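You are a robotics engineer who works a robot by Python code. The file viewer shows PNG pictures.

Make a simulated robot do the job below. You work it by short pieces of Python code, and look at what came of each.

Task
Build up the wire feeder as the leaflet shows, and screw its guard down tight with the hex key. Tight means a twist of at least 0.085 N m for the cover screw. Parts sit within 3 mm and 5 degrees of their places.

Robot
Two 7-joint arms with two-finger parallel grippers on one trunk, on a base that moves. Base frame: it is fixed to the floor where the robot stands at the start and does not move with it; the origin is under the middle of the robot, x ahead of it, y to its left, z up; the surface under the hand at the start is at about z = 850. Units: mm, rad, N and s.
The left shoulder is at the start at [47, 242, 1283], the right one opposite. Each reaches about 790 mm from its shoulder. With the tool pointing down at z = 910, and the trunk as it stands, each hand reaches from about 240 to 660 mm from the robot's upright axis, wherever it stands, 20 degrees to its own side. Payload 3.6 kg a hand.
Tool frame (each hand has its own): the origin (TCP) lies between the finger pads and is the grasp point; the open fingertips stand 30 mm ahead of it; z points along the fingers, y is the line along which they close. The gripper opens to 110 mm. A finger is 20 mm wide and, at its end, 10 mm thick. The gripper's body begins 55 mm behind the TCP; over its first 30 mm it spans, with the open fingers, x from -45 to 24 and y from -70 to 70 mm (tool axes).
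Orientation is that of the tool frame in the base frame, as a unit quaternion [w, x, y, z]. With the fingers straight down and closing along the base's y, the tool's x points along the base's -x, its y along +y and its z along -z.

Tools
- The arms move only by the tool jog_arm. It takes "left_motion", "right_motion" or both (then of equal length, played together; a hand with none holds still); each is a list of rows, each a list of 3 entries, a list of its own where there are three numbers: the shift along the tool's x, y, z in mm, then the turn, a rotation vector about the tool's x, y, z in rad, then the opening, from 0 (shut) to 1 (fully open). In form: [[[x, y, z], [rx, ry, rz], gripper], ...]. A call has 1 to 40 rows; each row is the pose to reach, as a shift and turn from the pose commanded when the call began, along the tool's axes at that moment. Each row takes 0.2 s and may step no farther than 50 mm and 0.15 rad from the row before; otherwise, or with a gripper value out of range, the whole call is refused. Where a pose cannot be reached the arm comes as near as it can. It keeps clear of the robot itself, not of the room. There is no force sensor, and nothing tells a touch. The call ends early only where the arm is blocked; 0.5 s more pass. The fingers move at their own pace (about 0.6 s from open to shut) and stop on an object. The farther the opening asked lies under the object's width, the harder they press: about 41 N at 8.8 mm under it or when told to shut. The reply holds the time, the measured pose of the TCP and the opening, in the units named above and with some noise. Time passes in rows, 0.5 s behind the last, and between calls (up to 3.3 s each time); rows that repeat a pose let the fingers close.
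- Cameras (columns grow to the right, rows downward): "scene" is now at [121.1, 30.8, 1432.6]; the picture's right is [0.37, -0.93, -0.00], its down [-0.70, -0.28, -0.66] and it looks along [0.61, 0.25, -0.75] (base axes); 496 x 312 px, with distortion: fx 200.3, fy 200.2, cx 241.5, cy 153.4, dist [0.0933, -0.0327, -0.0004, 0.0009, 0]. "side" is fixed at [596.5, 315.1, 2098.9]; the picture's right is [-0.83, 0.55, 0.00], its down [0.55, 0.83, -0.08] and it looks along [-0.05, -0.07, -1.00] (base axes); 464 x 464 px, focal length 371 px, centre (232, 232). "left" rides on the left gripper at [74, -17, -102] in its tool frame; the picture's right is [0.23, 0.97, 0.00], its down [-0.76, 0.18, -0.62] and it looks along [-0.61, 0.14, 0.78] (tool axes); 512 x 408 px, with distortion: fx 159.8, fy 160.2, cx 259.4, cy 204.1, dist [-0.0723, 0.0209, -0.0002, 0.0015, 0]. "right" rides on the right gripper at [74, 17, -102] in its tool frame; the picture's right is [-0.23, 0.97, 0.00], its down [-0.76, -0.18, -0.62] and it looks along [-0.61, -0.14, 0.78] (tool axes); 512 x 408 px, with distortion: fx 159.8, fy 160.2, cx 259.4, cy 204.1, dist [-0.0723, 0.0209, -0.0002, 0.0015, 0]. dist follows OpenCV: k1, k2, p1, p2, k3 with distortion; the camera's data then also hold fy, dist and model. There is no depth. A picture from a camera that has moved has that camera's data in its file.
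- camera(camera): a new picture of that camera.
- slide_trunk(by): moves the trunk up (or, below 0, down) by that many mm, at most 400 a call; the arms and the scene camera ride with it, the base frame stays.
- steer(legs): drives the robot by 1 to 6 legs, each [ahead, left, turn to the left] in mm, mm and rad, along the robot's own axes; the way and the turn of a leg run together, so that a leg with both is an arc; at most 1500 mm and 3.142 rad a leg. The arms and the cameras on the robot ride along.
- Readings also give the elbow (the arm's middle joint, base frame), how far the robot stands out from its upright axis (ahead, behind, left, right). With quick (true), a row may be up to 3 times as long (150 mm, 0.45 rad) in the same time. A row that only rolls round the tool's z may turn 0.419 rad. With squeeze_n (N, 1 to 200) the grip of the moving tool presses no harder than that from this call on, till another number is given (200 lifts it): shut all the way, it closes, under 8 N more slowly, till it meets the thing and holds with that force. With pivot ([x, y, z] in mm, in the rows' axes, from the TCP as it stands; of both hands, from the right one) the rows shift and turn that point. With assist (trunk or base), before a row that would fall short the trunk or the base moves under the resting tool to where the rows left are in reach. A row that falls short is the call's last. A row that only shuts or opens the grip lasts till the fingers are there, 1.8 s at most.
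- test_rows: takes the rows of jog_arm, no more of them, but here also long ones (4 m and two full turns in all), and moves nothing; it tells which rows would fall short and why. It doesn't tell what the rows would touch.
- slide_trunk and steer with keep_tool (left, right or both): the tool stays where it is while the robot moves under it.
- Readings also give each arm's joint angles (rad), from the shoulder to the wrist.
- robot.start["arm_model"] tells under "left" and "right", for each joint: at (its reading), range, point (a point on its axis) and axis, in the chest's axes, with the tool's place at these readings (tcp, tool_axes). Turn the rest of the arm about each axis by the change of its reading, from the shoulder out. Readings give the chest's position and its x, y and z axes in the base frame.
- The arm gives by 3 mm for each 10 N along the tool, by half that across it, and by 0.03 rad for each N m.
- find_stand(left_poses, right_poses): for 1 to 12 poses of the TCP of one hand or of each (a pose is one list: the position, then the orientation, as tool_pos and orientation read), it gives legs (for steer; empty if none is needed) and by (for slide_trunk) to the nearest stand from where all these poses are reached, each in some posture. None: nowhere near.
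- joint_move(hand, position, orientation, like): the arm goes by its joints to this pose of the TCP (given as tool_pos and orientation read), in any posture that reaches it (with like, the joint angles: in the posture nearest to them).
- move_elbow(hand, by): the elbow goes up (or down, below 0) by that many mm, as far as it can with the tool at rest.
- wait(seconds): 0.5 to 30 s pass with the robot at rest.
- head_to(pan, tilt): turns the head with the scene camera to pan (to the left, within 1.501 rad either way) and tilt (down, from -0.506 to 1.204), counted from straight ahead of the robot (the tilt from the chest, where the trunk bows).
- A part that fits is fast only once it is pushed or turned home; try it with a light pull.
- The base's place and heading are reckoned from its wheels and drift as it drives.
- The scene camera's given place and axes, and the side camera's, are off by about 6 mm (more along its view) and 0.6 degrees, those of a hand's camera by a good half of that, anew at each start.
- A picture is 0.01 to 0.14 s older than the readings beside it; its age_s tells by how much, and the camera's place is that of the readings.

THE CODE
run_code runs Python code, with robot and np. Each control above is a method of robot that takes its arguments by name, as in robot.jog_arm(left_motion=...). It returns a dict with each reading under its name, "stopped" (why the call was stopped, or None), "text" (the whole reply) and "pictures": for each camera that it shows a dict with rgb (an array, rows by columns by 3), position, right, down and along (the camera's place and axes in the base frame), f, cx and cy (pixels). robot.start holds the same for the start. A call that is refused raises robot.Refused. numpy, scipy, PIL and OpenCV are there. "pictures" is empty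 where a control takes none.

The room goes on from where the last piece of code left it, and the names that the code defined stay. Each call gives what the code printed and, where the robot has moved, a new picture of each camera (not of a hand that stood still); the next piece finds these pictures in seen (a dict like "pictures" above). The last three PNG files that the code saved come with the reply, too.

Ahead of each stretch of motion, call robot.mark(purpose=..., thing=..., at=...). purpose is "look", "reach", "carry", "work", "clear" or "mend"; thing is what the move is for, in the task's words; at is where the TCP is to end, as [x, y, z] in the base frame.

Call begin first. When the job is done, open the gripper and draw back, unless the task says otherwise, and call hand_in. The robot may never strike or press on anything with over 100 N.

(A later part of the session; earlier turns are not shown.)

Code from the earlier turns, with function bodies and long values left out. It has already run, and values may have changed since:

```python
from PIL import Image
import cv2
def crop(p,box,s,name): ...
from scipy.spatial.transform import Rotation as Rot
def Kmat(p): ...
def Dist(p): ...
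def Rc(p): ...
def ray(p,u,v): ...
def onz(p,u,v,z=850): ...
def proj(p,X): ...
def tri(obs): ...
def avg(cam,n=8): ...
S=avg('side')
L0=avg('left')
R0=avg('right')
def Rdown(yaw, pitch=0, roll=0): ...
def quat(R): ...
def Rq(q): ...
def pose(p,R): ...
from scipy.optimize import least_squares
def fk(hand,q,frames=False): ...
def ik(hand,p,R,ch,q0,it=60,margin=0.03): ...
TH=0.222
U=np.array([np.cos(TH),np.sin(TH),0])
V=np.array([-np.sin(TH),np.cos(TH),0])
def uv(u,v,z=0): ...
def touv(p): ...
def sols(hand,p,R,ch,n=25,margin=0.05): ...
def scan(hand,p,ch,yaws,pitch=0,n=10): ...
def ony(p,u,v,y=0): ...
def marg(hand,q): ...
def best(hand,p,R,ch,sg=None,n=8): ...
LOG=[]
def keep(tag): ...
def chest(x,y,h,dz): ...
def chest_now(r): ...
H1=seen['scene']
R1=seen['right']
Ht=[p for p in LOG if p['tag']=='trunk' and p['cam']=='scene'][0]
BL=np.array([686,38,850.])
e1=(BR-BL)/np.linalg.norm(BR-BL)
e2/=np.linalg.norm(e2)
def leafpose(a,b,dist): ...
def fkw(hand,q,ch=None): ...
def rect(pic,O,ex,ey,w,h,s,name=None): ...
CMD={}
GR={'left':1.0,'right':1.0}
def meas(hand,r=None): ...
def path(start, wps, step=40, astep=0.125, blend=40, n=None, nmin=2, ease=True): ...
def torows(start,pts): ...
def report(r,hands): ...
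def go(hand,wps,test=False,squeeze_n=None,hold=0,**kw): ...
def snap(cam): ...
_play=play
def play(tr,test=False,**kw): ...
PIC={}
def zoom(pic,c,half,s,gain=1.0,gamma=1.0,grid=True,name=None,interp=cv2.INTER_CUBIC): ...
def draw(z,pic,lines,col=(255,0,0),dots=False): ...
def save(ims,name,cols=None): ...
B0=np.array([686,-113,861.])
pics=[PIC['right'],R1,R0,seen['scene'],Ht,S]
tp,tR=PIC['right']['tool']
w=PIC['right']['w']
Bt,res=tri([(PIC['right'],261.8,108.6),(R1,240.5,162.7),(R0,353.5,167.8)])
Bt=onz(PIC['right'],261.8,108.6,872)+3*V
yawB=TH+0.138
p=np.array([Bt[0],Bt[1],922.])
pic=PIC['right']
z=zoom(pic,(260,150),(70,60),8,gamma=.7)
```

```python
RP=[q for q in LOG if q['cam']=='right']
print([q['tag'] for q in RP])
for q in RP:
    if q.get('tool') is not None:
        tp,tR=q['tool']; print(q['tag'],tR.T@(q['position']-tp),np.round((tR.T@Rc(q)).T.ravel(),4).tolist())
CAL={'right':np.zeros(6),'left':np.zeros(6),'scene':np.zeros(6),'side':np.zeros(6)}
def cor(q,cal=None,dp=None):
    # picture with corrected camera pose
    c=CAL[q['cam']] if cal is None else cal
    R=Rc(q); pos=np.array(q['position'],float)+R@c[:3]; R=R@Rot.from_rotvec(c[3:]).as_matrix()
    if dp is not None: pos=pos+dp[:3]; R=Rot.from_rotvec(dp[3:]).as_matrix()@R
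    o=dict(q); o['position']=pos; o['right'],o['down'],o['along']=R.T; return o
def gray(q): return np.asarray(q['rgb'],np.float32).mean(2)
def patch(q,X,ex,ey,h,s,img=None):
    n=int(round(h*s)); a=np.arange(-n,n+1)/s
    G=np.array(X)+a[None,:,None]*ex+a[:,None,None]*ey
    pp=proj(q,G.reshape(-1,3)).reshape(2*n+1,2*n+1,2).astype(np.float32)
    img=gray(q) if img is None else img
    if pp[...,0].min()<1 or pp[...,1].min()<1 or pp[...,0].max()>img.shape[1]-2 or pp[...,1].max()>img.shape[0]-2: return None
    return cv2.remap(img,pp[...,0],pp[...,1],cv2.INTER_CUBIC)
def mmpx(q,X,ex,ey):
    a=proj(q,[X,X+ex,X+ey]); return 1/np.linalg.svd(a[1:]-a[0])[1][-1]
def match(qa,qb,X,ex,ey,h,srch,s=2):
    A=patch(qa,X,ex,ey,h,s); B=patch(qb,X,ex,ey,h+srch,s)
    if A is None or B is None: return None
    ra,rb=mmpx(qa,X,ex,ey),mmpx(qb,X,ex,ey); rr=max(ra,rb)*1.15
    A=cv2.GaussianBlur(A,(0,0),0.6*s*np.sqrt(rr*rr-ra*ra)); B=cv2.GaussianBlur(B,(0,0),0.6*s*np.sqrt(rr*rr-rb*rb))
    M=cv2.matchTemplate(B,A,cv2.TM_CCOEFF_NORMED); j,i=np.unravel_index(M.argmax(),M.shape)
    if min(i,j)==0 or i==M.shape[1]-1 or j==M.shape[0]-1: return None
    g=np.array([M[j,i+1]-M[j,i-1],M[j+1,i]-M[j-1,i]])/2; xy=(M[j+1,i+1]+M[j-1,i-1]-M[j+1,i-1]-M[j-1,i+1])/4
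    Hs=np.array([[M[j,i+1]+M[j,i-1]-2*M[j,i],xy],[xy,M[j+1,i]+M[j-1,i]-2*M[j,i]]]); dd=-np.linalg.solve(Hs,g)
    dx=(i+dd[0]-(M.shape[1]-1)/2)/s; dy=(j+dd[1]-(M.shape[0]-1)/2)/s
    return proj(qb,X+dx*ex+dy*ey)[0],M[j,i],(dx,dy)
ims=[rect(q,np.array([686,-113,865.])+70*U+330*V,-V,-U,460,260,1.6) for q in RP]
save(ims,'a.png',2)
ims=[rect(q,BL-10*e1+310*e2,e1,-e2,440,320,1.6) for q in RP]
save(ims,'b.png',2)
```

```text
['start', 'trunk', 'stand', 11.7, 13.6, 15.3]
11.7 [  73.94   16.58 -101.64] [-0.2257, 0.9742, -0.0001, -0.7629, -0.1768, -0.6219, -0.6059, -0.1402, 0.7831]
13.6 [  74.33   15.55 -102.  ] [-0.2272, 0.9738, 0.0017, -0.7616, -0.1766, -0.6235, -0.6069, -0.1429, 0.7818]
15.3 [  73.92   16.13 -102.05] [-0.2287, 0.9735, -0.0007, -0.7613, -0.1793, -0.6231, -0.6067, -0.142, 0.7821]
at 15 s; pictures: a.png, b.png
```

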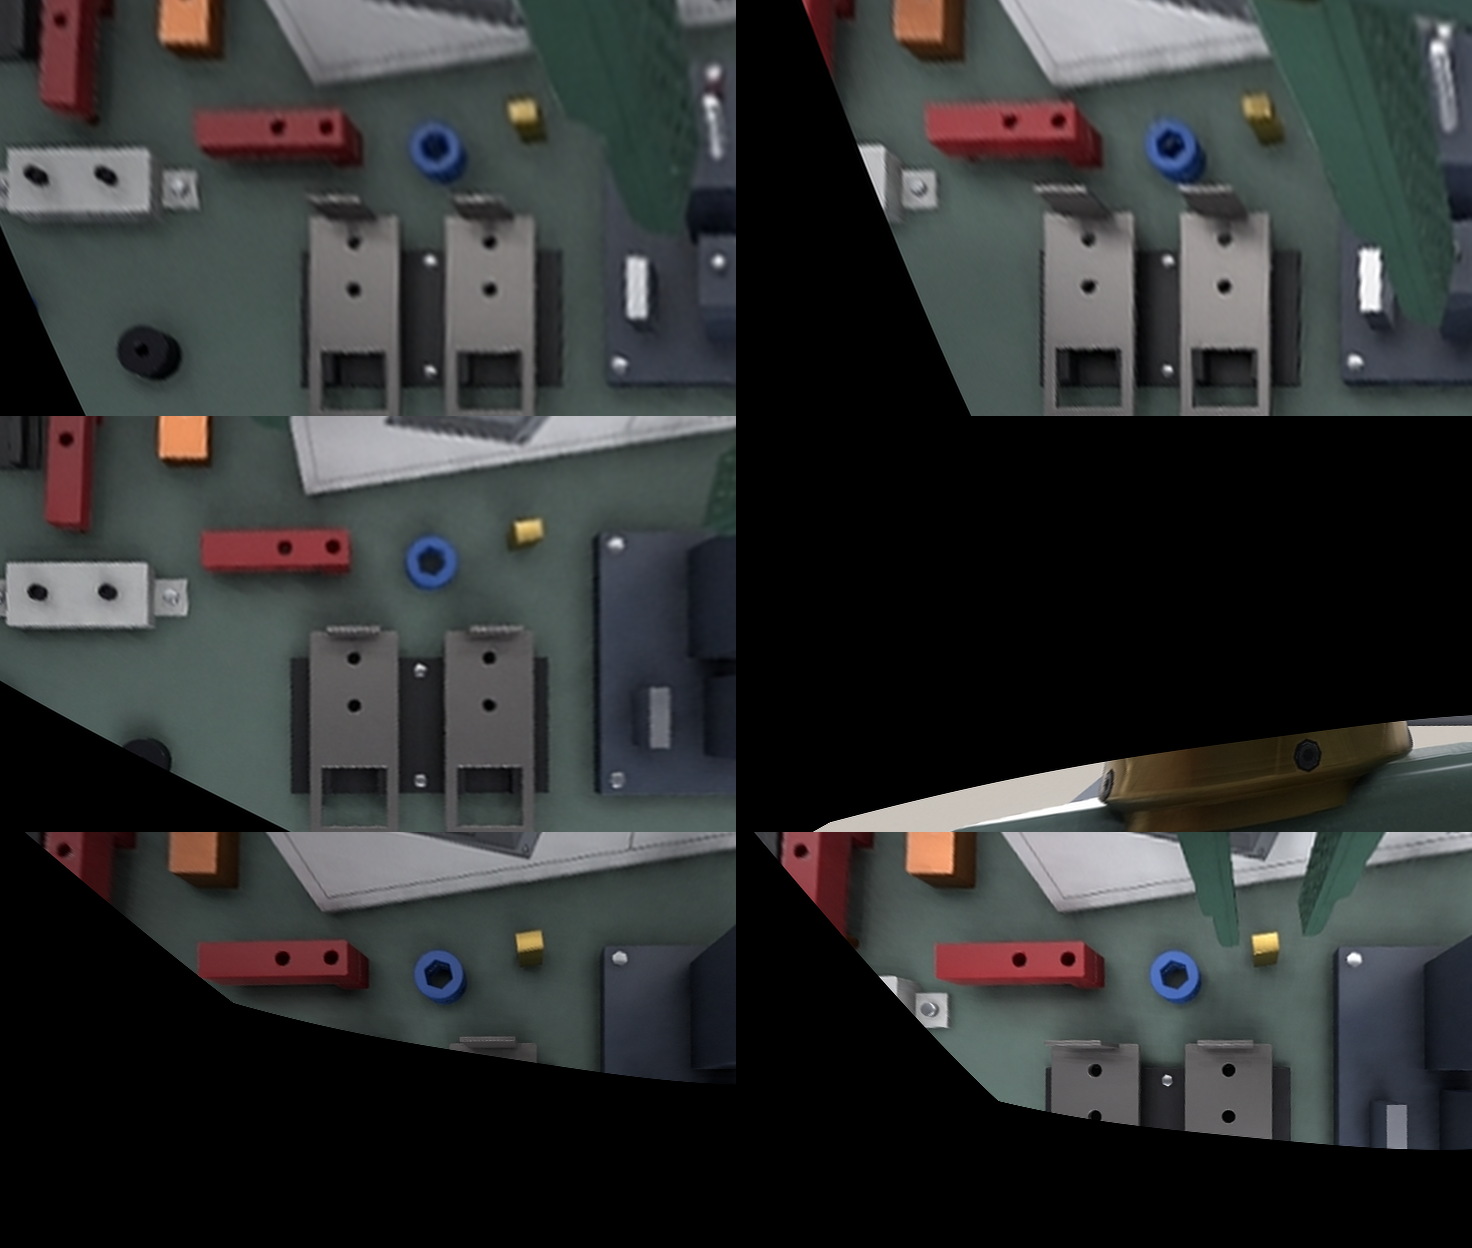

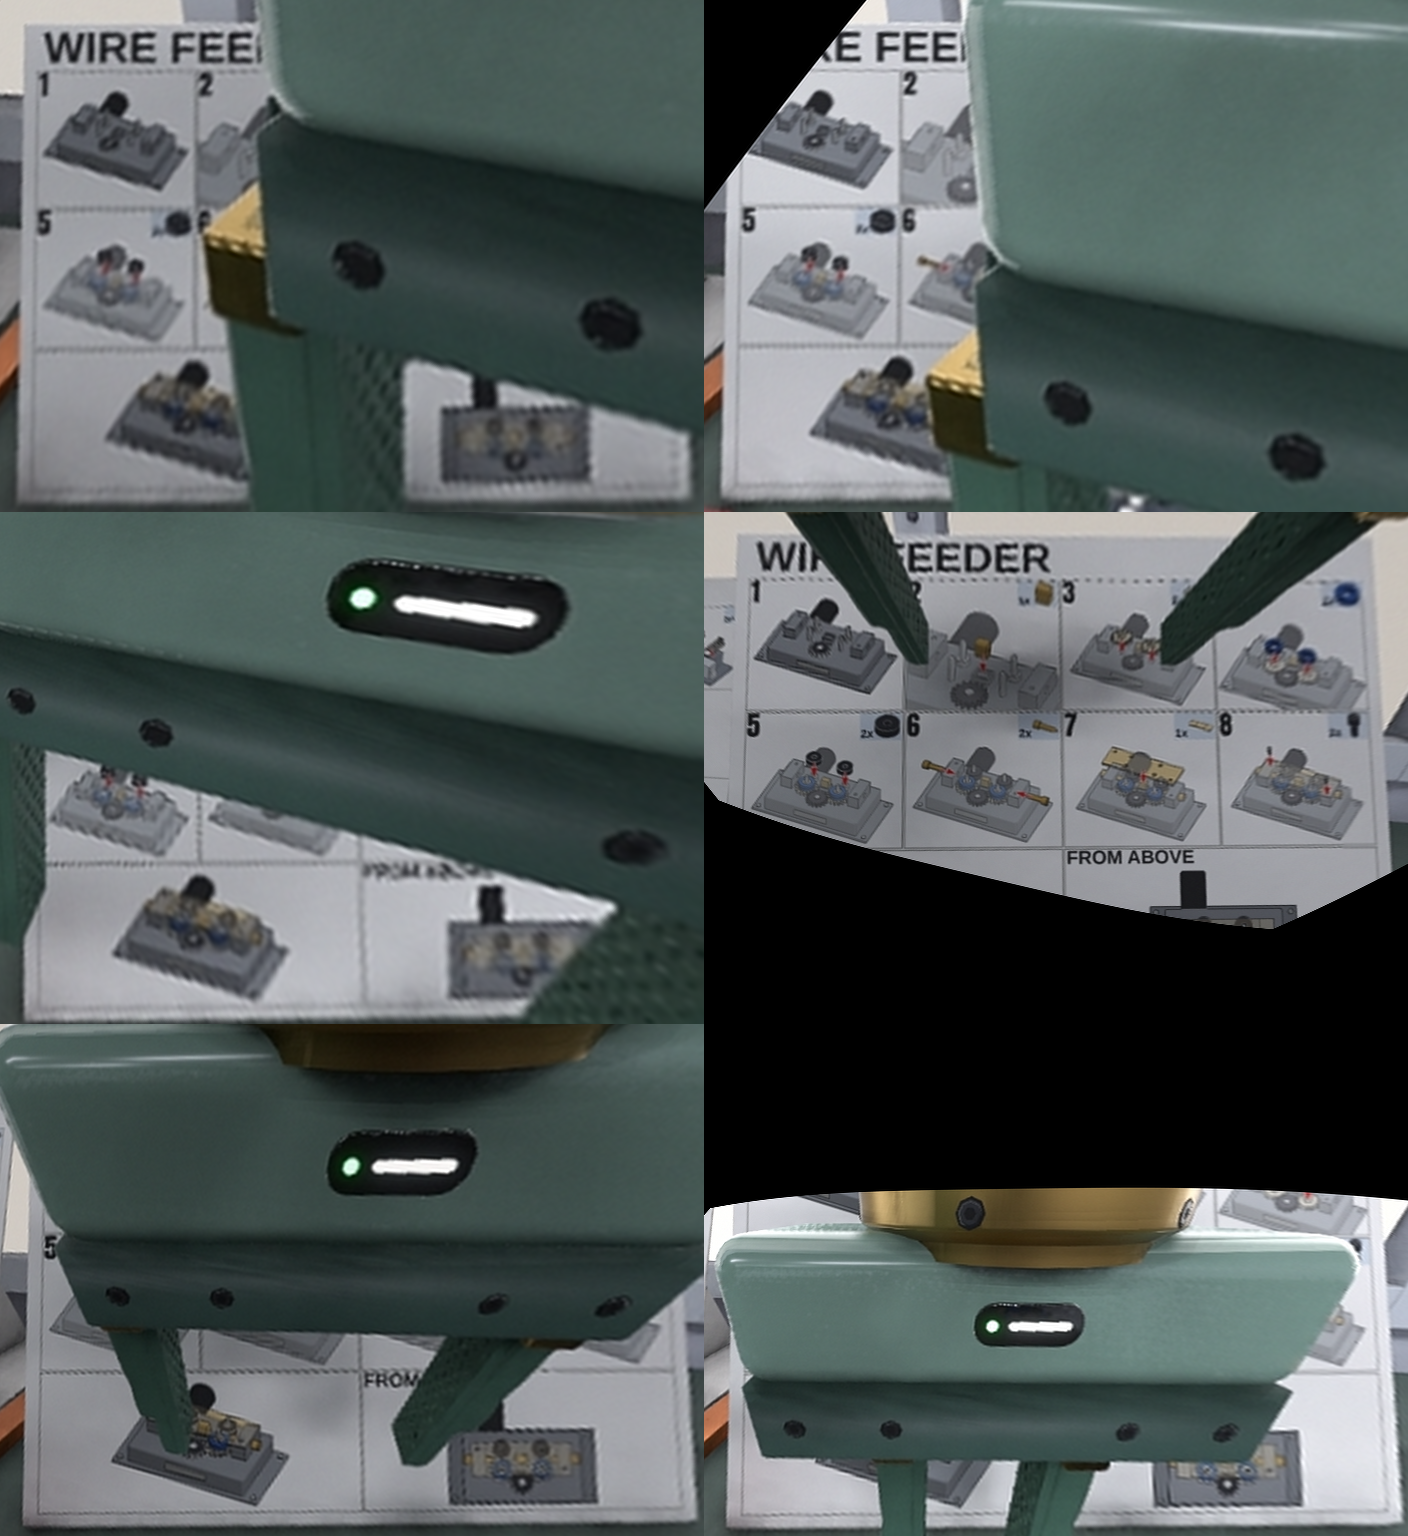

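```python
print(seen['right']['position'],PIC['right']['position'],np.abs(np.asarray(seen['right']['rgb'],float)-PIC['right']['rgb']).mean())
EX,EY=-V,-U
LM=[]
for (x,y,z,h) in [(285,131,872,7),(333,131,872,7),(354,242,868,8),(354,289,868,8),(489,242,868,8),(489,289,868,8),(420,254,856,6),(420,364,856,6),(616,128,860,7),(616,363,860,7),(171,181,856,7),(431,146,862,17),(528,114,871,9),(66,23,872,7)]:
    X=uv(714.3-y/1.6,68.7-x/1.6,865); X=onz(RP[2],*proj(RP[2],X)[0],z)
    LM.append(dict(X=X,ex=EX,ey=EY,h=h,leaf=False))
for (x,y,h) in [(820-704,610-512,12),(820-704,650-512,14),(755-704,595-512,10),(755-704,728-512,10),(885-704,727-512,13),(820-704,765-512,14),(830-704,800-512,14),(935-704,770-512,12),(985-704,790-512,14),(1035-704,800-512,12),(1085-704,857-512,12),(1120-704,857-512,12),(1193-704,880-512,12),(1193-704,900-512,12),(1290-704,908-512,10),(1345-704,595-512,12),(1290-704,660-512,16),(1353-704,727-512,12),(1290-704,790-512,16),(1227-704,727-512,10),(1140-704,790-512,16),
   (200,1400-1024,12),(120,1455-1024,10),(255,1500-1024,10),(283,1455-1024,10),(225,1445-1024,14),(455,1497-1024,9),(590,1497-1024,9),(520,1470-1024,16),(590,1435-1024,9),(45,1510-1024,9),(362,1510-1024,9),(680,1508-1024,9),(362,1372-1024,9),(42,1372-1024,9)]:
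    LM.append(dict(X=BL+(x/1.6-10)*e1+(310-y/1.6)*e2,ex=e1,ey=-e2,h=h,leaf=True))
def rematch(LM,pics,srch,thr=0.85):
    obs=[]
    for k,l in enumerate(LM):
        vis=[]
        for i,q in enumerate(pics):
            if (l['X']-q['position'])@q['along']<30: continue
            pa=patch(q,l['X'],l['ex'],l['ey'],l['h']+srch,1)
            if pa is None: continue
            if l['leaf']:
                rgb=np.asarray(q['rgb'],np.float32); gr=patch(q,l['X'],l['ex'],l['ey'],l['h']+2,1,img=rgb[...,1]-np.maximum(rgb[...,0],rgb[...,2]))
                if (gr>4).mean()>0.04: continue
            vis.append((mmpx(q,l['X'],l['ex'],l['ey']),i))
        vis.sort(); bestO=[]
        for _,a in vis[:2]:
            o=[(k,a,proj(pics[a],l['X'])[0])]
            for _,b in vis:
                if b==a: continue
                m=match(pics[a],pics[b],l['X'],l['ex'],l['ey'],l['h'],srch)
                if m and m[1]>thr: o.append((k,b,m[0]))
            if len(o)>len(bestO): bestO=o
        if len(bestO)>1: obs+=bestO
    return obs
def BA(LM,raw,obs,grp,cal0,extra=None,verbose=True,sp=0.35,sr=0.001):
    ks=sorted(set(o[0] for o in obs)); idx={k:i for i,k in enumerate(ks)}; n=len(raw)
    byp=[([idx[o[0]] for o in obs if o[1]==i],np.array([o[2] for o in obs if o[1]==i])) for i in range(n)]
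    def un(x):
        cal=x[:6]; g=x[6:9]; dp=x[9:9+6*n].reshape(n,6); X=x[9+6*n:].reshape(-1,3); ps=[]
        for i,q in enumerate(raw):
            d=dp[i].copy()
            if grp[i]: d[:2]+=g[:2]+g[2]*np.array([-q['position'][1],q['position'][0]]); d[5]+=g[2]
            ps.append(cor(q,cal,d))
        return cal,g,dp,X,ps
    def f(x):
        cal,g,dp,X,ps=un(x); r=[]
        for i in range(n):
            if len(byp[i][0]): r.append(((proj(ps[i],X[byp[i][0]])-byp[i][1])/0.2).ravel())
        r+=[cal[:3]/3,cal[3:]/0.006,g/[10,10,.03],(dp/[sp,sp,sp,sr,sr,sr]).ravel()]
        if extra: r.append(extra(cal))
        return np.concatenate(r)
    x0=np.r_[cal0,np.zeros(3+6*n),np.concatenate([LM[k]['X'] for k in ks])]
    s=least_squares(f,x0,loss='soft_l1',f_scale=2,x_scale='jac',max_nfev=30)
    cal,g,dp,X,ps=un(s.x); C=np.linalg.inv(s.jac.T@s.jac)
    for k in ks: LM[k]['X']=X[idx[k]]
    if verbose:
        print('cal',cal[:3],cal[3:]*1000,'sd',np.sqrt(np.diag(C))[:3],np.sqrt(np.diag(C))[3:6]*1000,'g',g*[1,1,1000])
        for i in range(n):
            if len(byp[i][0]): print(raw[i]['tag'],len(byp[i][0]),'rms',np.sqrt(((proj(ps[i],X[byp[i][0]])-byp[i][1])**2).mean()).round(2),dp[i,:3],dp[i,3:]*1000)
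    return cal,ps
ps=[cor(q) for q in RP]; cal=np.zeros(6)
for srch in(9,4,3):
    obs=rematch(LM,ps,srch); cal,ps=BA(LM,RP,obs,[1,1,0,0,0,0],cal)
for l in LM[:14]: print(touv(l['X']))
```

```text
[ 608.9 -122.7 1024.5] [ 608.9 -122.7 1024.5] 6.977087482128268
cal [ 0.03  1.2  -6.11] [-8.86 -0.08 -2.39] sd [1.9  0.92 0.79] [2.86 2.3  2.12] g [-2.48 -2.65 -4.31]
start 29 rms 0.34 [0.11 0.21 0.27] [ 0.95 -1.06  0.25]
trunk 21 rms 0.2 [-0.11 -0.22 -0.37] [-1.32  0.68 -0.24]
stand 26 rms 0.4 [-0.06 -0.09 -0.07] [-0.4  -0.16 -0.18]
11.7 8 rms 0.02 [-0.05 -0.35 -0.28] [-0.49  0.34 -0.35]
13.6 21 rms 0.11 [0.62 0.31 0.44] [ 1.62 -0.1   0.2 ]
15.3 14 rms 0.1 [-0.41  0.12  0.02] [-0.23  0.19  0.35]
cal [ 0.49  0.81 -6.6 ] [-10.3   -1.15  -1.7 ] sd [1.88 0.85 0.64] [2.79 1.67 1.98] g [-3.28 -2.92 -3.73]
start 28 rms 0.15 [0.04 0.18 0.42] [ 1.   -1.18  0.34]
trunk 22 rms 0.24 [-0.04 -0.19 -0.41] [-1.29  0.62 -0.32]
stand 26 rms 0.27 [-0.03 -0.06 -0.27] [-0.12  0.44  0.07]
11.7 11 rms 0.03 [-0.01 -0.34 -0.31] [-0.26  0.36 -0.4 ]
13.6 19 rms 0.09 [0.5  0.23 0.65] [ 1.33 -0.56  0.15]
15.3 14 rms 0.09 [-0.42  0.15  0.05] [-0.35  0.1   0.21]
cal [ 0.38  1.16 -6.41] [-11.47  -1.1   -1.07] sd [1.88 0.84 0.64] [2.78 1.68 2.  ] g [-3.68 -3.21 -2.98]
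start 28 rms 0.14 [0.01 0.13 0.38] [ 1.24 -1.    0.18]
trunk 21 rms 0.12 [-0.01 -0.13 -0.31] [-1.79  0.31 -0.16]
stand 26 rms 0.27 [-0.05 -0.01 -0.35] [-0.02  0.61  0.11]
11.7 11 rms 0.03 [-0.02 -0.39 -0.27] [-0.16  0.36 -0.49]
13.6 19 rms 0.09 [0.53 0.23 0.58] [ 1.38 -0.61  0.11]
15.3 15 rms 0.08 [-0.4   0.13  0.07] [-0.34  0.18  0.33]
[ 630.41 -105.34  872.72]
[ 630.21 -135.65  872.86]
[ 560.99 -146.98  865.65]
[ 534.04 -152.79  865.42]
[ 561.04 -235.02  865.93]
[ 533.9  -238.5   865.29]
[ 554.15 -192.01  854.66]
[ 486.08 -196.53  855.82]
[ 634.73 -319.07  863.63]
[ 481.55 -325.53  866.42]
[603.6  -33.23 854.52]
[ 623.52 -199.11  863.16]
[ 641.51 -258.64  872.88]
[698.75  23.76 873.38]
at 15 s; pictures: none, as the robot has not moved
```

```python
print(np.asarray(seen['right']['rgb'],float).mean(),np.asarray(PIC['right']['rgb'],float).mean(),seen['right']['age_s'],PIC['right']['age_s'])
# nominal mounts (tool frame)
def mk(pos,r,d,a):
    R=np.array([r,d,a],float).T; u,s,vt=np.linalg.svd(R); return np.array(pos,float),u@vt
print(np.round(Rc(R0).T@Rq(robot.start['right_orientation']),4).tolist(),Rq(robot.start['right_orientation']).T@(R0['position']-robot.start['right_tool_pos']))
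print(np.round(Rc(L0).T@Rq(robot.start['left_orientation']),4).tolist(),Rq(robot.start['left_orientation']).T@(L0['position']-robot.start['left_tool_pos']))
MNT={'right':mk([74,16.7,-102],[-0.2275,0.9738,0],[-0.762,-0.178,-0.6227],[-0.6064,-0.1417,0.7825]),'left':mk([74,-16.7,-102],[0.2275,0.9738,0],[-0.762,0.178,-0.6227],[-0.6064,0.1417,0.7825])}
def intool(q,cal=None):
    o=dict(q); o['position']=MNT[q['cam']][0]; o['right'],o['down'],o['along']=MNT[q['cam']][1].T; return cor(o,cal)
def fingers(w,xh=10,th=10):
    L=[]
    for sg in(1,-1):
        y=sg*w/2; L+=[np.array([[xh,y,-20],[xh,y,30],[-xh,y,30],[-xh,y,-20]]),np.array([[xh,y,30],[xh,y+sg*th,30],[xh,y+sg*th,5]])]
    return L
zs=[]
for q,w in[(RP[3],110.2),(RP[4],88.1),(RP[5],32.9)]:
    t=intool(q,cal)
    for sg in(-1,1):
        zs.append(draw(zoom(t,proj(t,[0,sg*(w/2+3),15])[0],(28,32),8,gamma=.6),t,fingers(w)))
save([zs[i] for i in(0,2,4,1,3,5)],'a.png',3)
```

```text
97.0732581444036 104.04923502604167 0.033 0.033
[[-0.2281, 0.9736, 0.0012], [-0.7622, -0.1779, -0.6224], [-0.6058, -0.1429, 0.7827]] [  73.6   17.4 -101.5]
[[0.2274, 0.9738, -0.0007], [-0.7626, 0.1776, -0.622], [-0.6056, 0.142, 0.783]] [  72.24  -17.86 -103.  ]
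at 15 s; pictures: a.png
```

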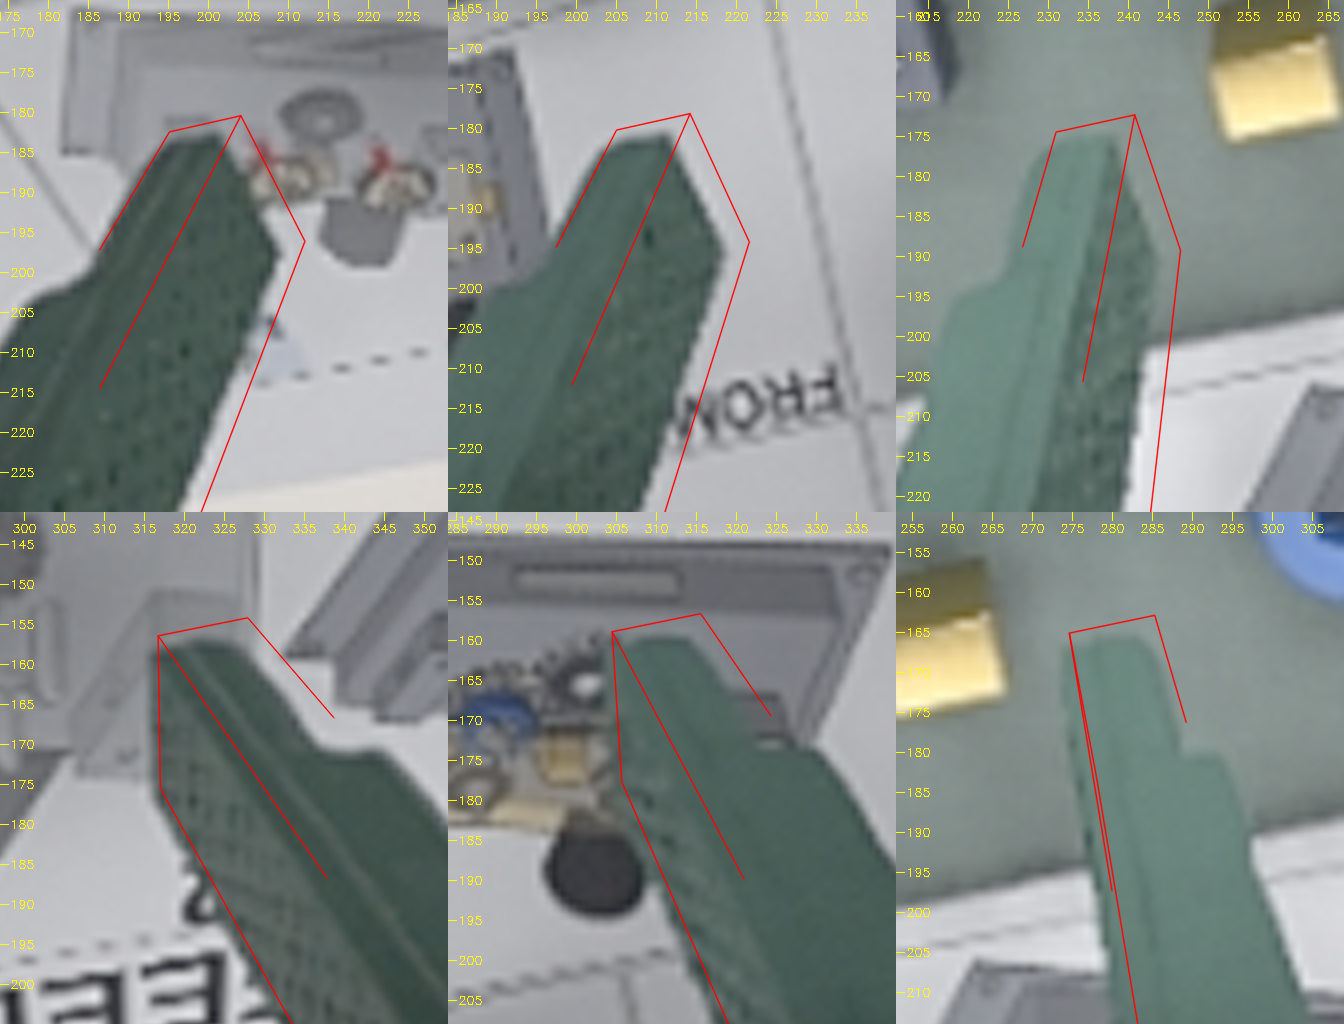

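```python
from scipy.ndimage import map_coordinates
def seg(a,b,n=8,m=0.15): t=np.linspace(m,1-m,n)[:,None]; return np.array(a,float)*(1-t)+np.array(b,float)*t
def edges(q,X,srch=2.0,pol=0,wts=None,sig=0.5):
    # X: ordered points on a curve; returns edge pixel, normal, strength for each
    pp=proj(q,X); t=np.gradient(pp,axis=0); t/=np.linalg.norm(t,axis=1)[:,None]+1e-9; nr=np.c_[t[:,1],-t[:,0]]
    ds=np.arange(-srch-1.5,srch+1.51,0.125); img=np.asarray(q['rgb'],float)
    if '_sp' not in q:
        from scipy.ndimage import spline_filter
        q['_sp']=[spline_filter(img[...,c],3) for c in range(3)]
    prof=0
    for a in(-.7,0,.7):
        G=pp[:,None,:]+nr[:,None,:]*ds[None,:,None]+t[:,None,:]*a
        prof=prof+np.stack([map_coordinates(q['_sp'][c],[G[...,1],G[...,0]],order=3,prefilter=False,mode='nearest') for c in range(3)],-1)/3
    from scipy.ndimage import gaussian_filter1d
    g=gaussian_filter1d(prof,sig/0.125,axis=1,order=1)/0.125
    if wts is not None: m=g@np.array(wts,float); m=m*pol if pol else np.abs(m)
    else: m=g.mean(-1)*pol if pol else np.linalg.norm(g,axis=-1)/1.73
    ok=np.abs(ds)<=srch+1e-6; mm=np.where(ok[None],m,-1e9); i=mm.argmax(1); k=np.arange(len(i))
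    a,b,c=m[k,i-1],m[k,i],m[k,i+1]; good=(b>=a)&(b>=c)&(b>0); dd=ds[i]+0.125*np.clip(0.5*(a-c)/(a-2*b+c-1e-9),-1,1)
    return pp+nr*dd[:,None],nr,b*good
def fingeredges(w,dl):
    out=[]
    for sg in(1,-1):
        y=sg*(w/2+dl); out+=[seg([10,y,30],[-10,y,30],6,.2),seg([-10,y,30],[-10,y,-10],8,.15),seg([10,y,30],[10,y+sg*8,30],3,.3)]
    return out
FE=[]
c0=cal+np.array([1.7,-1.7,0,0,0,0])
for q,w in[(RP[3],110.2),(RP[4],88.1),(RP[5],32.9)]:
    t=intool(q,c0)
    for j,X in enumerate(fingeredges(w,1.0)):
        e,nr,st=edges(t,X,2.0); FE.append((q,w,j,e,nr,st>3))
def fres(cal,FE,dl=None):
    def rr(dl): return np.concatenate([((proj(intool(q,cal),fingeredges(w,dl)[j])-e)*nr).sum(1)[ok] for q,w,j,e,nr,ok in FE])
    r0,r1=rr(0),rr(1); a=r1-r0; dl=-(a@r0)/(a@a); fres.dl=dl
    return (r0+a*dl)/0.8
cal,ps=BA(LM,RP,obs,[1,1,0,0,0,0],c0,extra=lambda c:fres(c,FE))
print(fres.dl,np.std(fres(cal,FE))*.8); CAL['right']=cal
zs=[]
for q,w in[(RP[3],110.2),(RP[4],88.1),(RP[5],32.9)]:
    t=intool(q,cal)
    for sg in(-1,1):
        zs.append(draw(zoom(t,proj(t,[0,sg*(w/2+3),15])[0],(28,32),8,gamma=.6),t,fingers(w+2*fres.dl)))
save([zs[i] for i in(0,2,4,1,3,5)],'a.png',3)
for l in LM[:14]: print(touv(l['X']))
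```

```text
cal [ 2.71 -0.12 -6.14] [-9.04 -1.49 -1.23] sd [0.25 0.37 0.51] [2.15 1.47 1.64] g [-3.42 -3.25 -2.88]
start 28 rms 0.14 [0.04 0.13 0.43] [ 1.28 -1.29  0.14]
trunk 21 rms 0.12 [-0.04 -0.13 -0.26] [-1.49  0.29 -0.12]
stand 26 rms 0.27 [-0.04 -0.13 -0.31] [-0.43  0.54  0.11]
11.7 11 rms 0.03 [-0.28 -0.46 -0.62] [-0.33  0.83 -0.38]
13.6 19 rms 0.09 [0.45 0.26 0.73] [ 1.35 -0.63  0.08]
15.3 15 rms 0.08 [-0.07  0.29  0.11] [-0.03 -0.17  0.29]
0.6412758013646368 0.4788272355883943
[ 629.8  -102.96  871.75]
[ 629.59 -133.25  871.88]
[ 560.4  -144.59  864.86]
[ 533.51 -150.37  864.66]
[ 560.44 -232.54  865.11]
[ 533.34 -236.02  864.51]
[ 553.54 -189.58  853.89]
[ 485.53 -194.06  855.14]
[ 634.05 -316.53  862.67]
[ 481.03 -322.96  865.77]
[602.93 -31.02 853.81]
[ 622.88 -196.65  862.19]
[ 640.88 -256.15  871.85]
[698.14  26.08 872.25]
at 15 s; pictures: a.png
```

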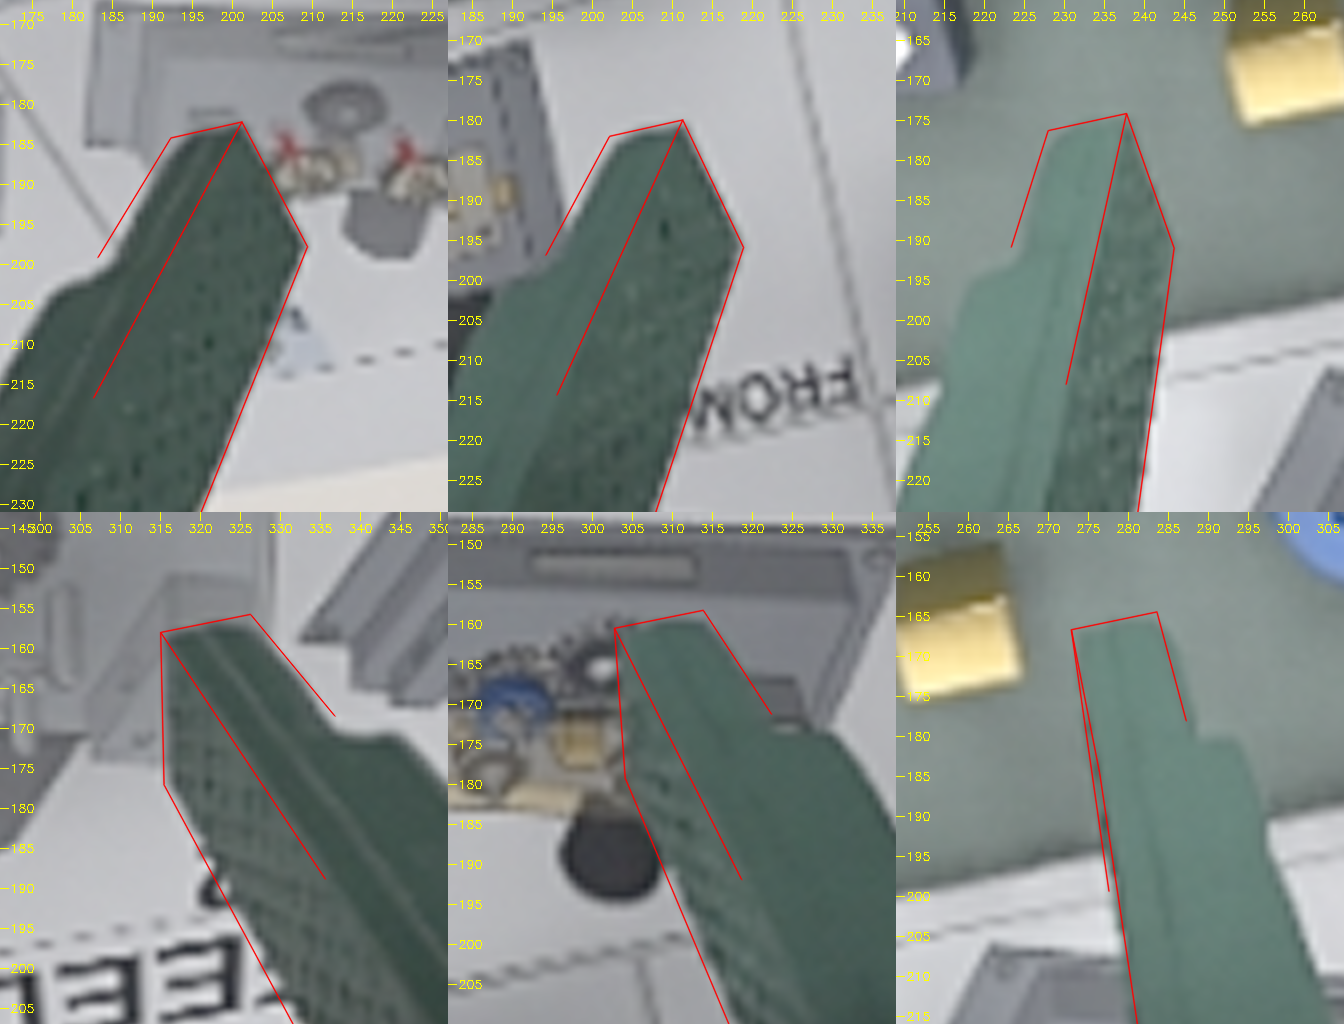

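```python
def fit(model,x0,pics,sd0=None,srch=(2.5,1.5,1.0),minst=2.5,sp=0.0,verbose=True,names=None):
    # model(x,pic)-> list of (points, pol[,wts]); optional per-picture shift with prior sp
    x=np.array(x0,float); n=len(x); m=len(pics); sd0=np.ones(n)*50 if sd0 is None else np.array(sd0,float)
    y=np.r_[x,np.zeros(3*m if sp else 0)]
    def sh(y,i): return y[n+3*i:n+3*i+3] if sp else 0
    for s in srch:
        E=[[edges(q,c[0]+sh(y,i),s,*c[1:]) for c in model(y[:n],q)] for i,q in enumerate(pics)]
        xs=y[:n].copy()
        def f(y,full=False):
            r=[]
            for i,q in enumerate(pics):
                for c,(e,nr,st) in zip(model(y[:n],q),E[i]):
                    r.append((((proj(q,c[0]+sh(y,i))-e)*nr).sum(1)*np.clip(st/15,0,1)**.5)[st>minst])
            r=np.concatenate(r)
            if full: return r
            return np.r_[r/0.3,(y[:n]-x0)/sd0,y[n:]/(sp or 1)]
        so=least_squares(f,y,loss='soft_l1',x_scale='jac',max_nfev=25); y=so.x
    sd=np.sqrt(np.diag(np.linalg.pinv(so.jac.T@so.jac)))
    if verbose:
        r=f(y,True); print('fit',', '.join(f"{(names.split()[i]+'=') if names else ''}{y[i]:.2f}({sd[i]:.2f})" for i in range(n)),'| n',len(r),'rms',round(float(np.sqrt((r**2).mean())),2),y[n:] if sp else '')
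    return y[:n]
def frame(u,v,z,deg):
    Rz=Rot.from_euler('z',TH+np.radians(deg)).as_matrix(); o=uv(u,v,z)
    return lambda P:np.atleast_2d(np.array(P,float))@Rz.T+o
def boxtop(a,b,z,n=6): 
    c=[[a,b,z],[-a,b,z],[-a,-b,z],[a,-b,z]]; return [seg(c[i],c[(i+1)%4],n) for i in range(4)]
def show(model,x,pics,X,half,s,name='a.png',cols=None,gamma=.7,gain=1):
    zs=[]
    for q in pics:
        z=zoom(q,proj(q,X)[0],half,s,gamma=gamma,gain=gain); draw(z,q,[c[0] for c in model(x,q)],dots=True); zs.append(z)
    save(zs,name,cols)
def mblock(x,q):
    u,v,zt,a,W,L,zb=x; F=frame(u,v,0,a)
    return [(F(s),0,(1,0,-1)) for s in boxtop(W/2,L/2,zt)]+[(F(seg([-W/2,L/2,zb],[-W/2,-L/2,zb],6)),0,(0,0,1))]
pp=[ps[4],ps[5]]
xb=fit(mblock,[640.9,-256.2,872,8,11,16,850],pp,names='u v zt a W L zb')
show(mblock,xb,pp,uv(xb[0],xb[1],865),20,16)
```

```text
fit u=642.12(0.73), v=-259.34(0.07), zt=872.05(1.35), a=8.49(0.82), W=11.10(0.18), L=16.04(0.19), zb=850.24(1.64) | n 60 rms 0.14
at 15 s; pictures: a.png
```

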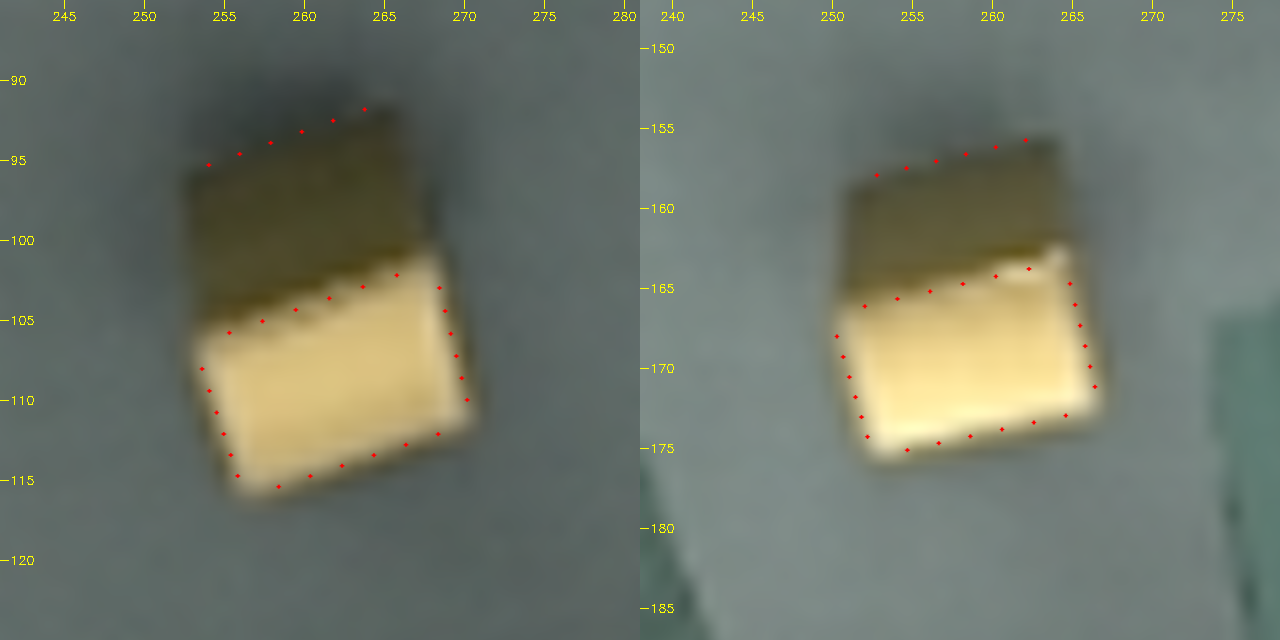

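```python
yawB=TH+np.radians(8.3)
p=uv(642.0,-259.3,891)
pts=path((*CMD['right'],GR['right']),[(p,Rdown(yawB),0.27)],step=12)
pts+=[(p,Rdown(yawB),0.0)]
r=play({'right':pts},squeeze_n=30)
q=cor(PIC['right'])
xb2=fit(mblock,xb,[q],sd0=[5,5,.01,5,.3,.3,.01],names='u v zt a W L zb')
show(mblock,xb2,[q],uv(xb[0],xb[1],865),36,12)
```

```text
stopped: None | clock 17.8
right uvz [ 641.   -257.66  890.9 ] err(uvz) [-1.    1.64 -0.1 ] rot err [0.002, 0.0004, 0.0013] w 14.6 q [1.368, 0.949, -1.297, 1.318, 1.944, -1.808, 0.541]
fit u=641.66(0.10), v=-258.57(0.12), zt=872.05(0.01), a=7.50(1.38), W=10.87(0.18), L=14.53(0.24), zb=850.24(0.01) | n 30 rms 0.27
at 18 s; pictures: scene, right, side, a.png
```

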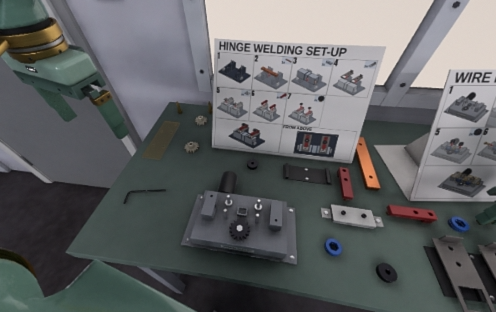

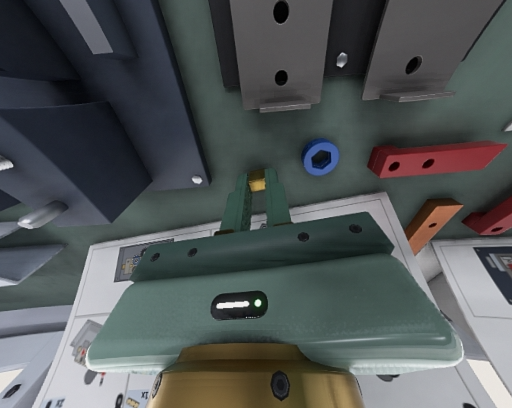

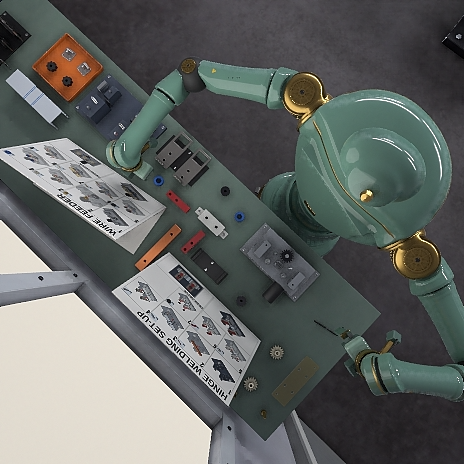

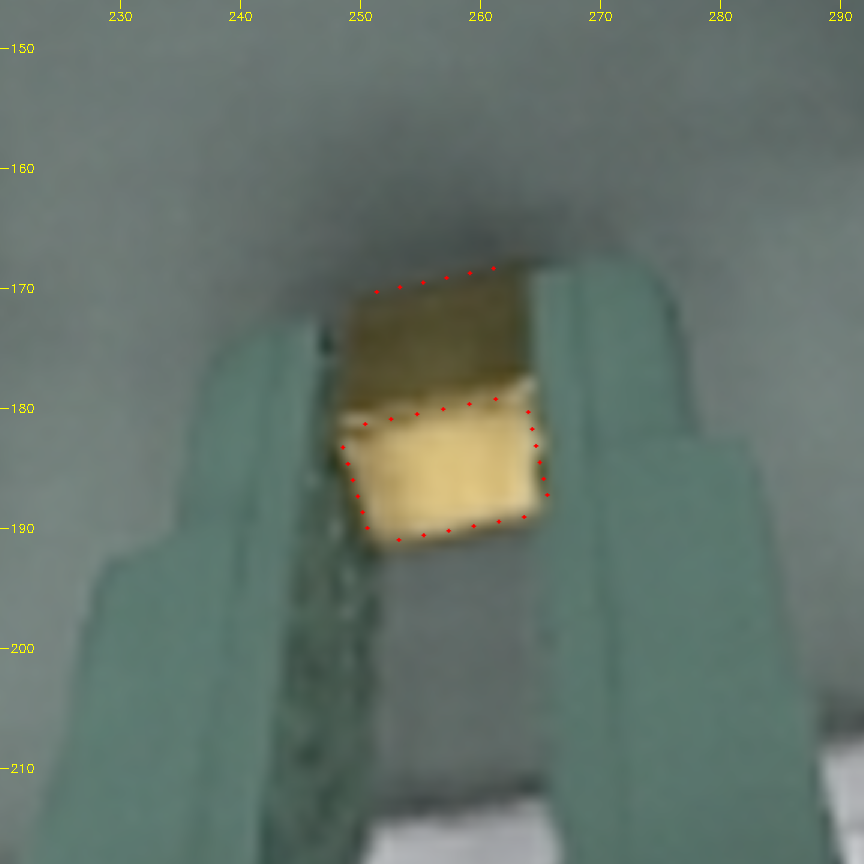

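```python
def toolof(q):
    mp,mR=MNT[q['cam']]; R=Rc(q)@mR.T; return np.array(q['position'])-R@mp,R
for q in LOG:
    if q.get('cmd') is not None:
        a=toolof(q); c=q['cmd']; m=q['tool']
        print(q['tag'],'cam-cmd',touv(a[0]-c[0]),Rot.from_matrix(a[1]@c[1].T).as_rotvec()*1000,' read-cmd',touv(m[0]-c[0]),Rot.from_matrix(m[1]@c[1].T).as_rotvec()*1000)
Lt=[p for p in LOG if p['tag']=='trunk' and p['cam']=='left'][0]; L1=[p for p in LOG if p['tag']=='stand' and p['cam']=='left'][0]; L0=[p for p in LOG if p['tag']=='start' and p['cam']=='left'][0]
FC=uv(545,288,895)
save([zoom(L1,(95,88),(95,56),7,gamma=.9)],'a.png')
save([zoom(Lt,(252,195),(58,36),12,gamma=.9)],'b.png')
H2=snap('scene')
for n,pt in dict(holeL=(211.4,195.5),holeR=(275.6,219.8),pinFL=(224.9,210),pinFR=(257.2,214.6),pinBL=(228.1,195.8),pinBR=(258.6,200.2),pinion=(239.4,227.7),pocket=(241.8,210.5),deckFL=(190.2,237),deckFR=(286.3,253.2),plateFL=(181.2,244.3),plateFR=(296.5,264)).items():
    print(n,[touv(onz(H1,*pt,z))[:2].round(1).tolist() for z in(852,885,915)])
```

```text
11.7 cam-cmd [-1.09  0.68 -1.31] [-0.89 -1.48 -2.24]  read-cmd [-1.46  0.57 -1.1 ] [ 0.83 -1.85 -3.45]
13.6 cam-cmd [ 0.25 -0.81 -1.52] [-3.21 -1.91 -4.28]  read-cmd [ 0.42  0.52 -1.5 ] [-1.65 -0.76 -3.88]
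15.3 cam-cmd [ 0.45 -0.89  0.4 ] [-1.52  1.18 -1.35]  read-cmd [ 0.23 -0.31  0.3 ] [-2.33  1.61 -0.11]
17.8 cam-cmd [-0.44  0.92  0.73] [1.31 2.5  0.44]  read-cmd [-1.    1.64 -0.1 ] [1.97 0.36 1.25]
holeL [[610.3, 377.0], [592.8, 368.6], [576.9, 361.0]]
holeR [[571.6, 208.3], [556.8, 211.7], [543.4, 214.9]]
pinFL [[576.4, 333.5], [561.3, 328.2], [547.5, 323.3]]
pinFR [[577.2, 253.0], [562.0, 253.3], [548.2, 253.6]]
pinBL [[616.1, 333.6], [598.2, 328.2], [581.9, 323.4]]
pinBR [[616.1, 253.4], [598.2, 253.7], [581.9, 253.9]]
pinion [[539.1, 290.8], [526.6, 288.4], [515.3, 286.3]]
pocket [[581.6, 291.8], [566.1, 289.4], [552.1, 287.2]]
deckFL [[502.1, 397.0], [492.2, 387.2], [483.2, 378.3]]
deckFR [[502.6, 183.2], [492.7, 188.4], [483.7, 193.2]]
plateFL [[484.7, 411.3], [476.0, 400.5], [468.1, 390.7]]
plateFR [[485.9, 162.7], [477.1, 169.3], [469.2, 175.4]]
at 18 s; pictures: a.png, b.png
```

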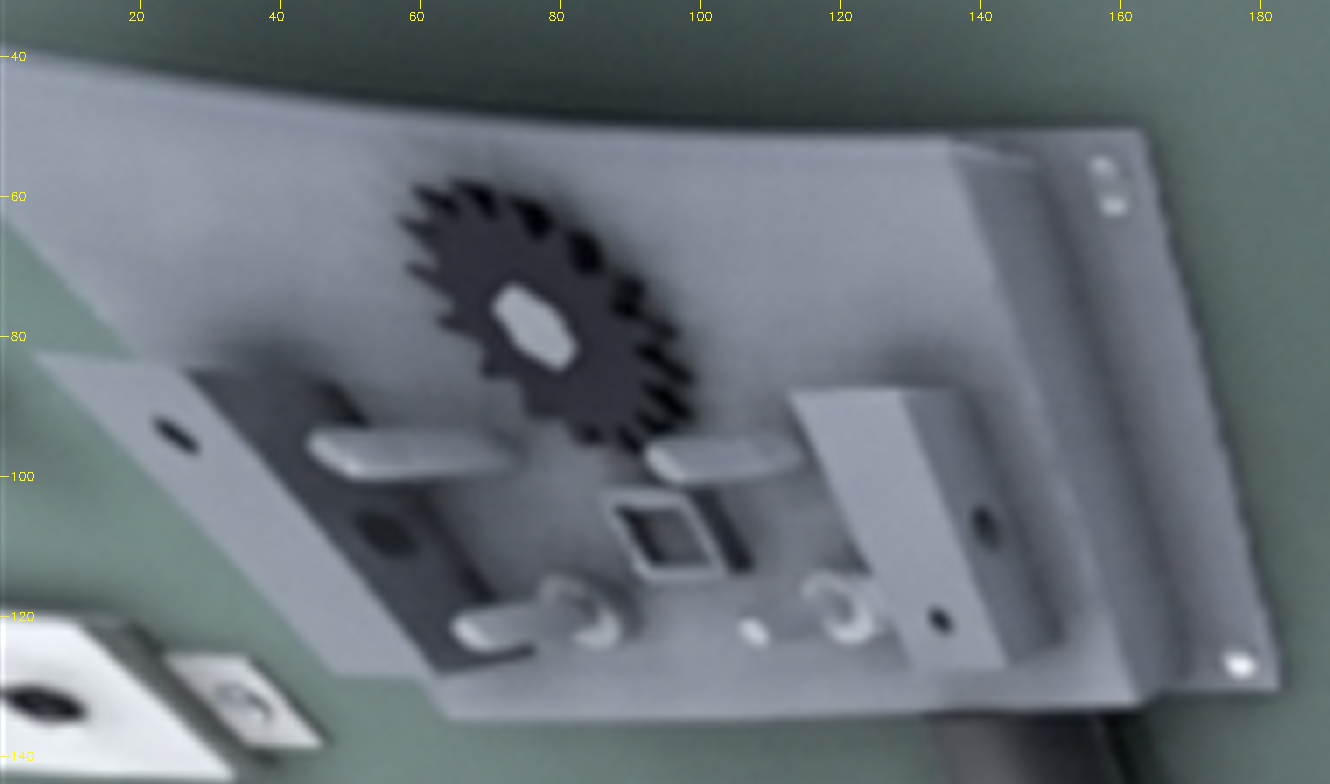

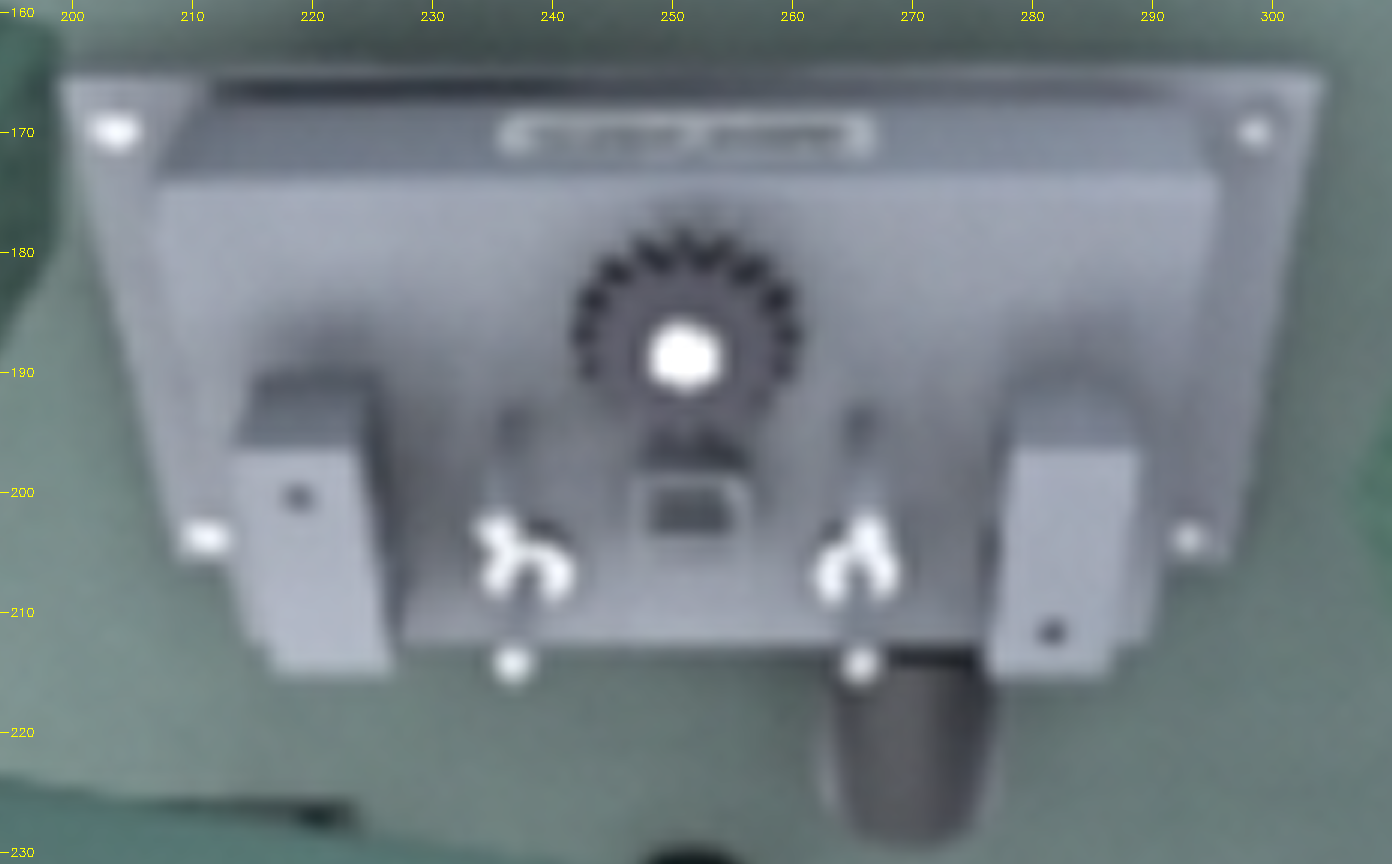

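```python
for n,(a,b,c) in dict(holeL=((211.4,195.5),(134.2,120.5),(281.6,211.7)),holeR=((275.6,219.8),(25.2,94.2),(218.8,200.4)),pocket=((241.8,210.5),(94.5,108.3),(251.6,201.7)),pinion=((239.4,227.7),(76.3,78.6),(251.1,188.8)),pinBL=((228.1,195.8),(107,122),(265.6,214.2)),pinBR=((258.6,200.2),(66,122),(236.7,214.2)),deckFL=((190.2,237),(135,52),(295.4,173.3)),plateFL=((181.2,244.3),(162.7,50.3),(304.6,165))).items():
    X,res=tri([(H1,*a),(L1,*b),(Lt,*c)]); print(n,touv(X),res)
A1=uv(590,-200,985); A2=uv(556,235,1000)
t=go('right',[(uv(638,-259,960),Rdown(yawB),0),(uv(575,0,1000),Rdown(TH),0),(uv(566,240,1000),Rdown(TH),0),(uv(556,289,955),Rdown(TH),0),(uv(556,289,925),Rdown(TH),0)],test=True)
```

```text
holeL [572.12 357.04 918.8 ] [array([1. , 1.3]), array([0.3, 0.2]), array([1., 1.])]
holeR [539.71 213.64 918.16] [array([0.7, 1.2]), array([0.4, 0.3]), array([0.8, 0.8])]
pocket [555.41 285.97 902.59] [array([0.8, 1.2]), array([0.3, 0.2]), array([0.8, 0.9])]
pinion [518.02 285.44 903.31] [array([0.7, 0.9]), array([0.2, 0.2]), array([0.7, 0.7])]
pinBL [571.5  318.68 928.79] [array([0.8, 1.4]), array([0.5, 0.2]), array([0.8, 1.1])]
pinBR [571.58 252.22 928.84] [array([0.7, 1.3]), array([0.4, 0.3]), array([0.7, 1. ])]
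deckFL [487.22 381.83 891.54] [array([1.1, 1.8]), array([0.5, 0. ]), array([1.1, 1.5])]
plateFL [481.48 407.35 858.15] [array([0.6, 0.9]), array([ 0.3, -0. ]), array([0.5, 0.8])]
every row is in reach
at 18 s; pictures: scene, side
```

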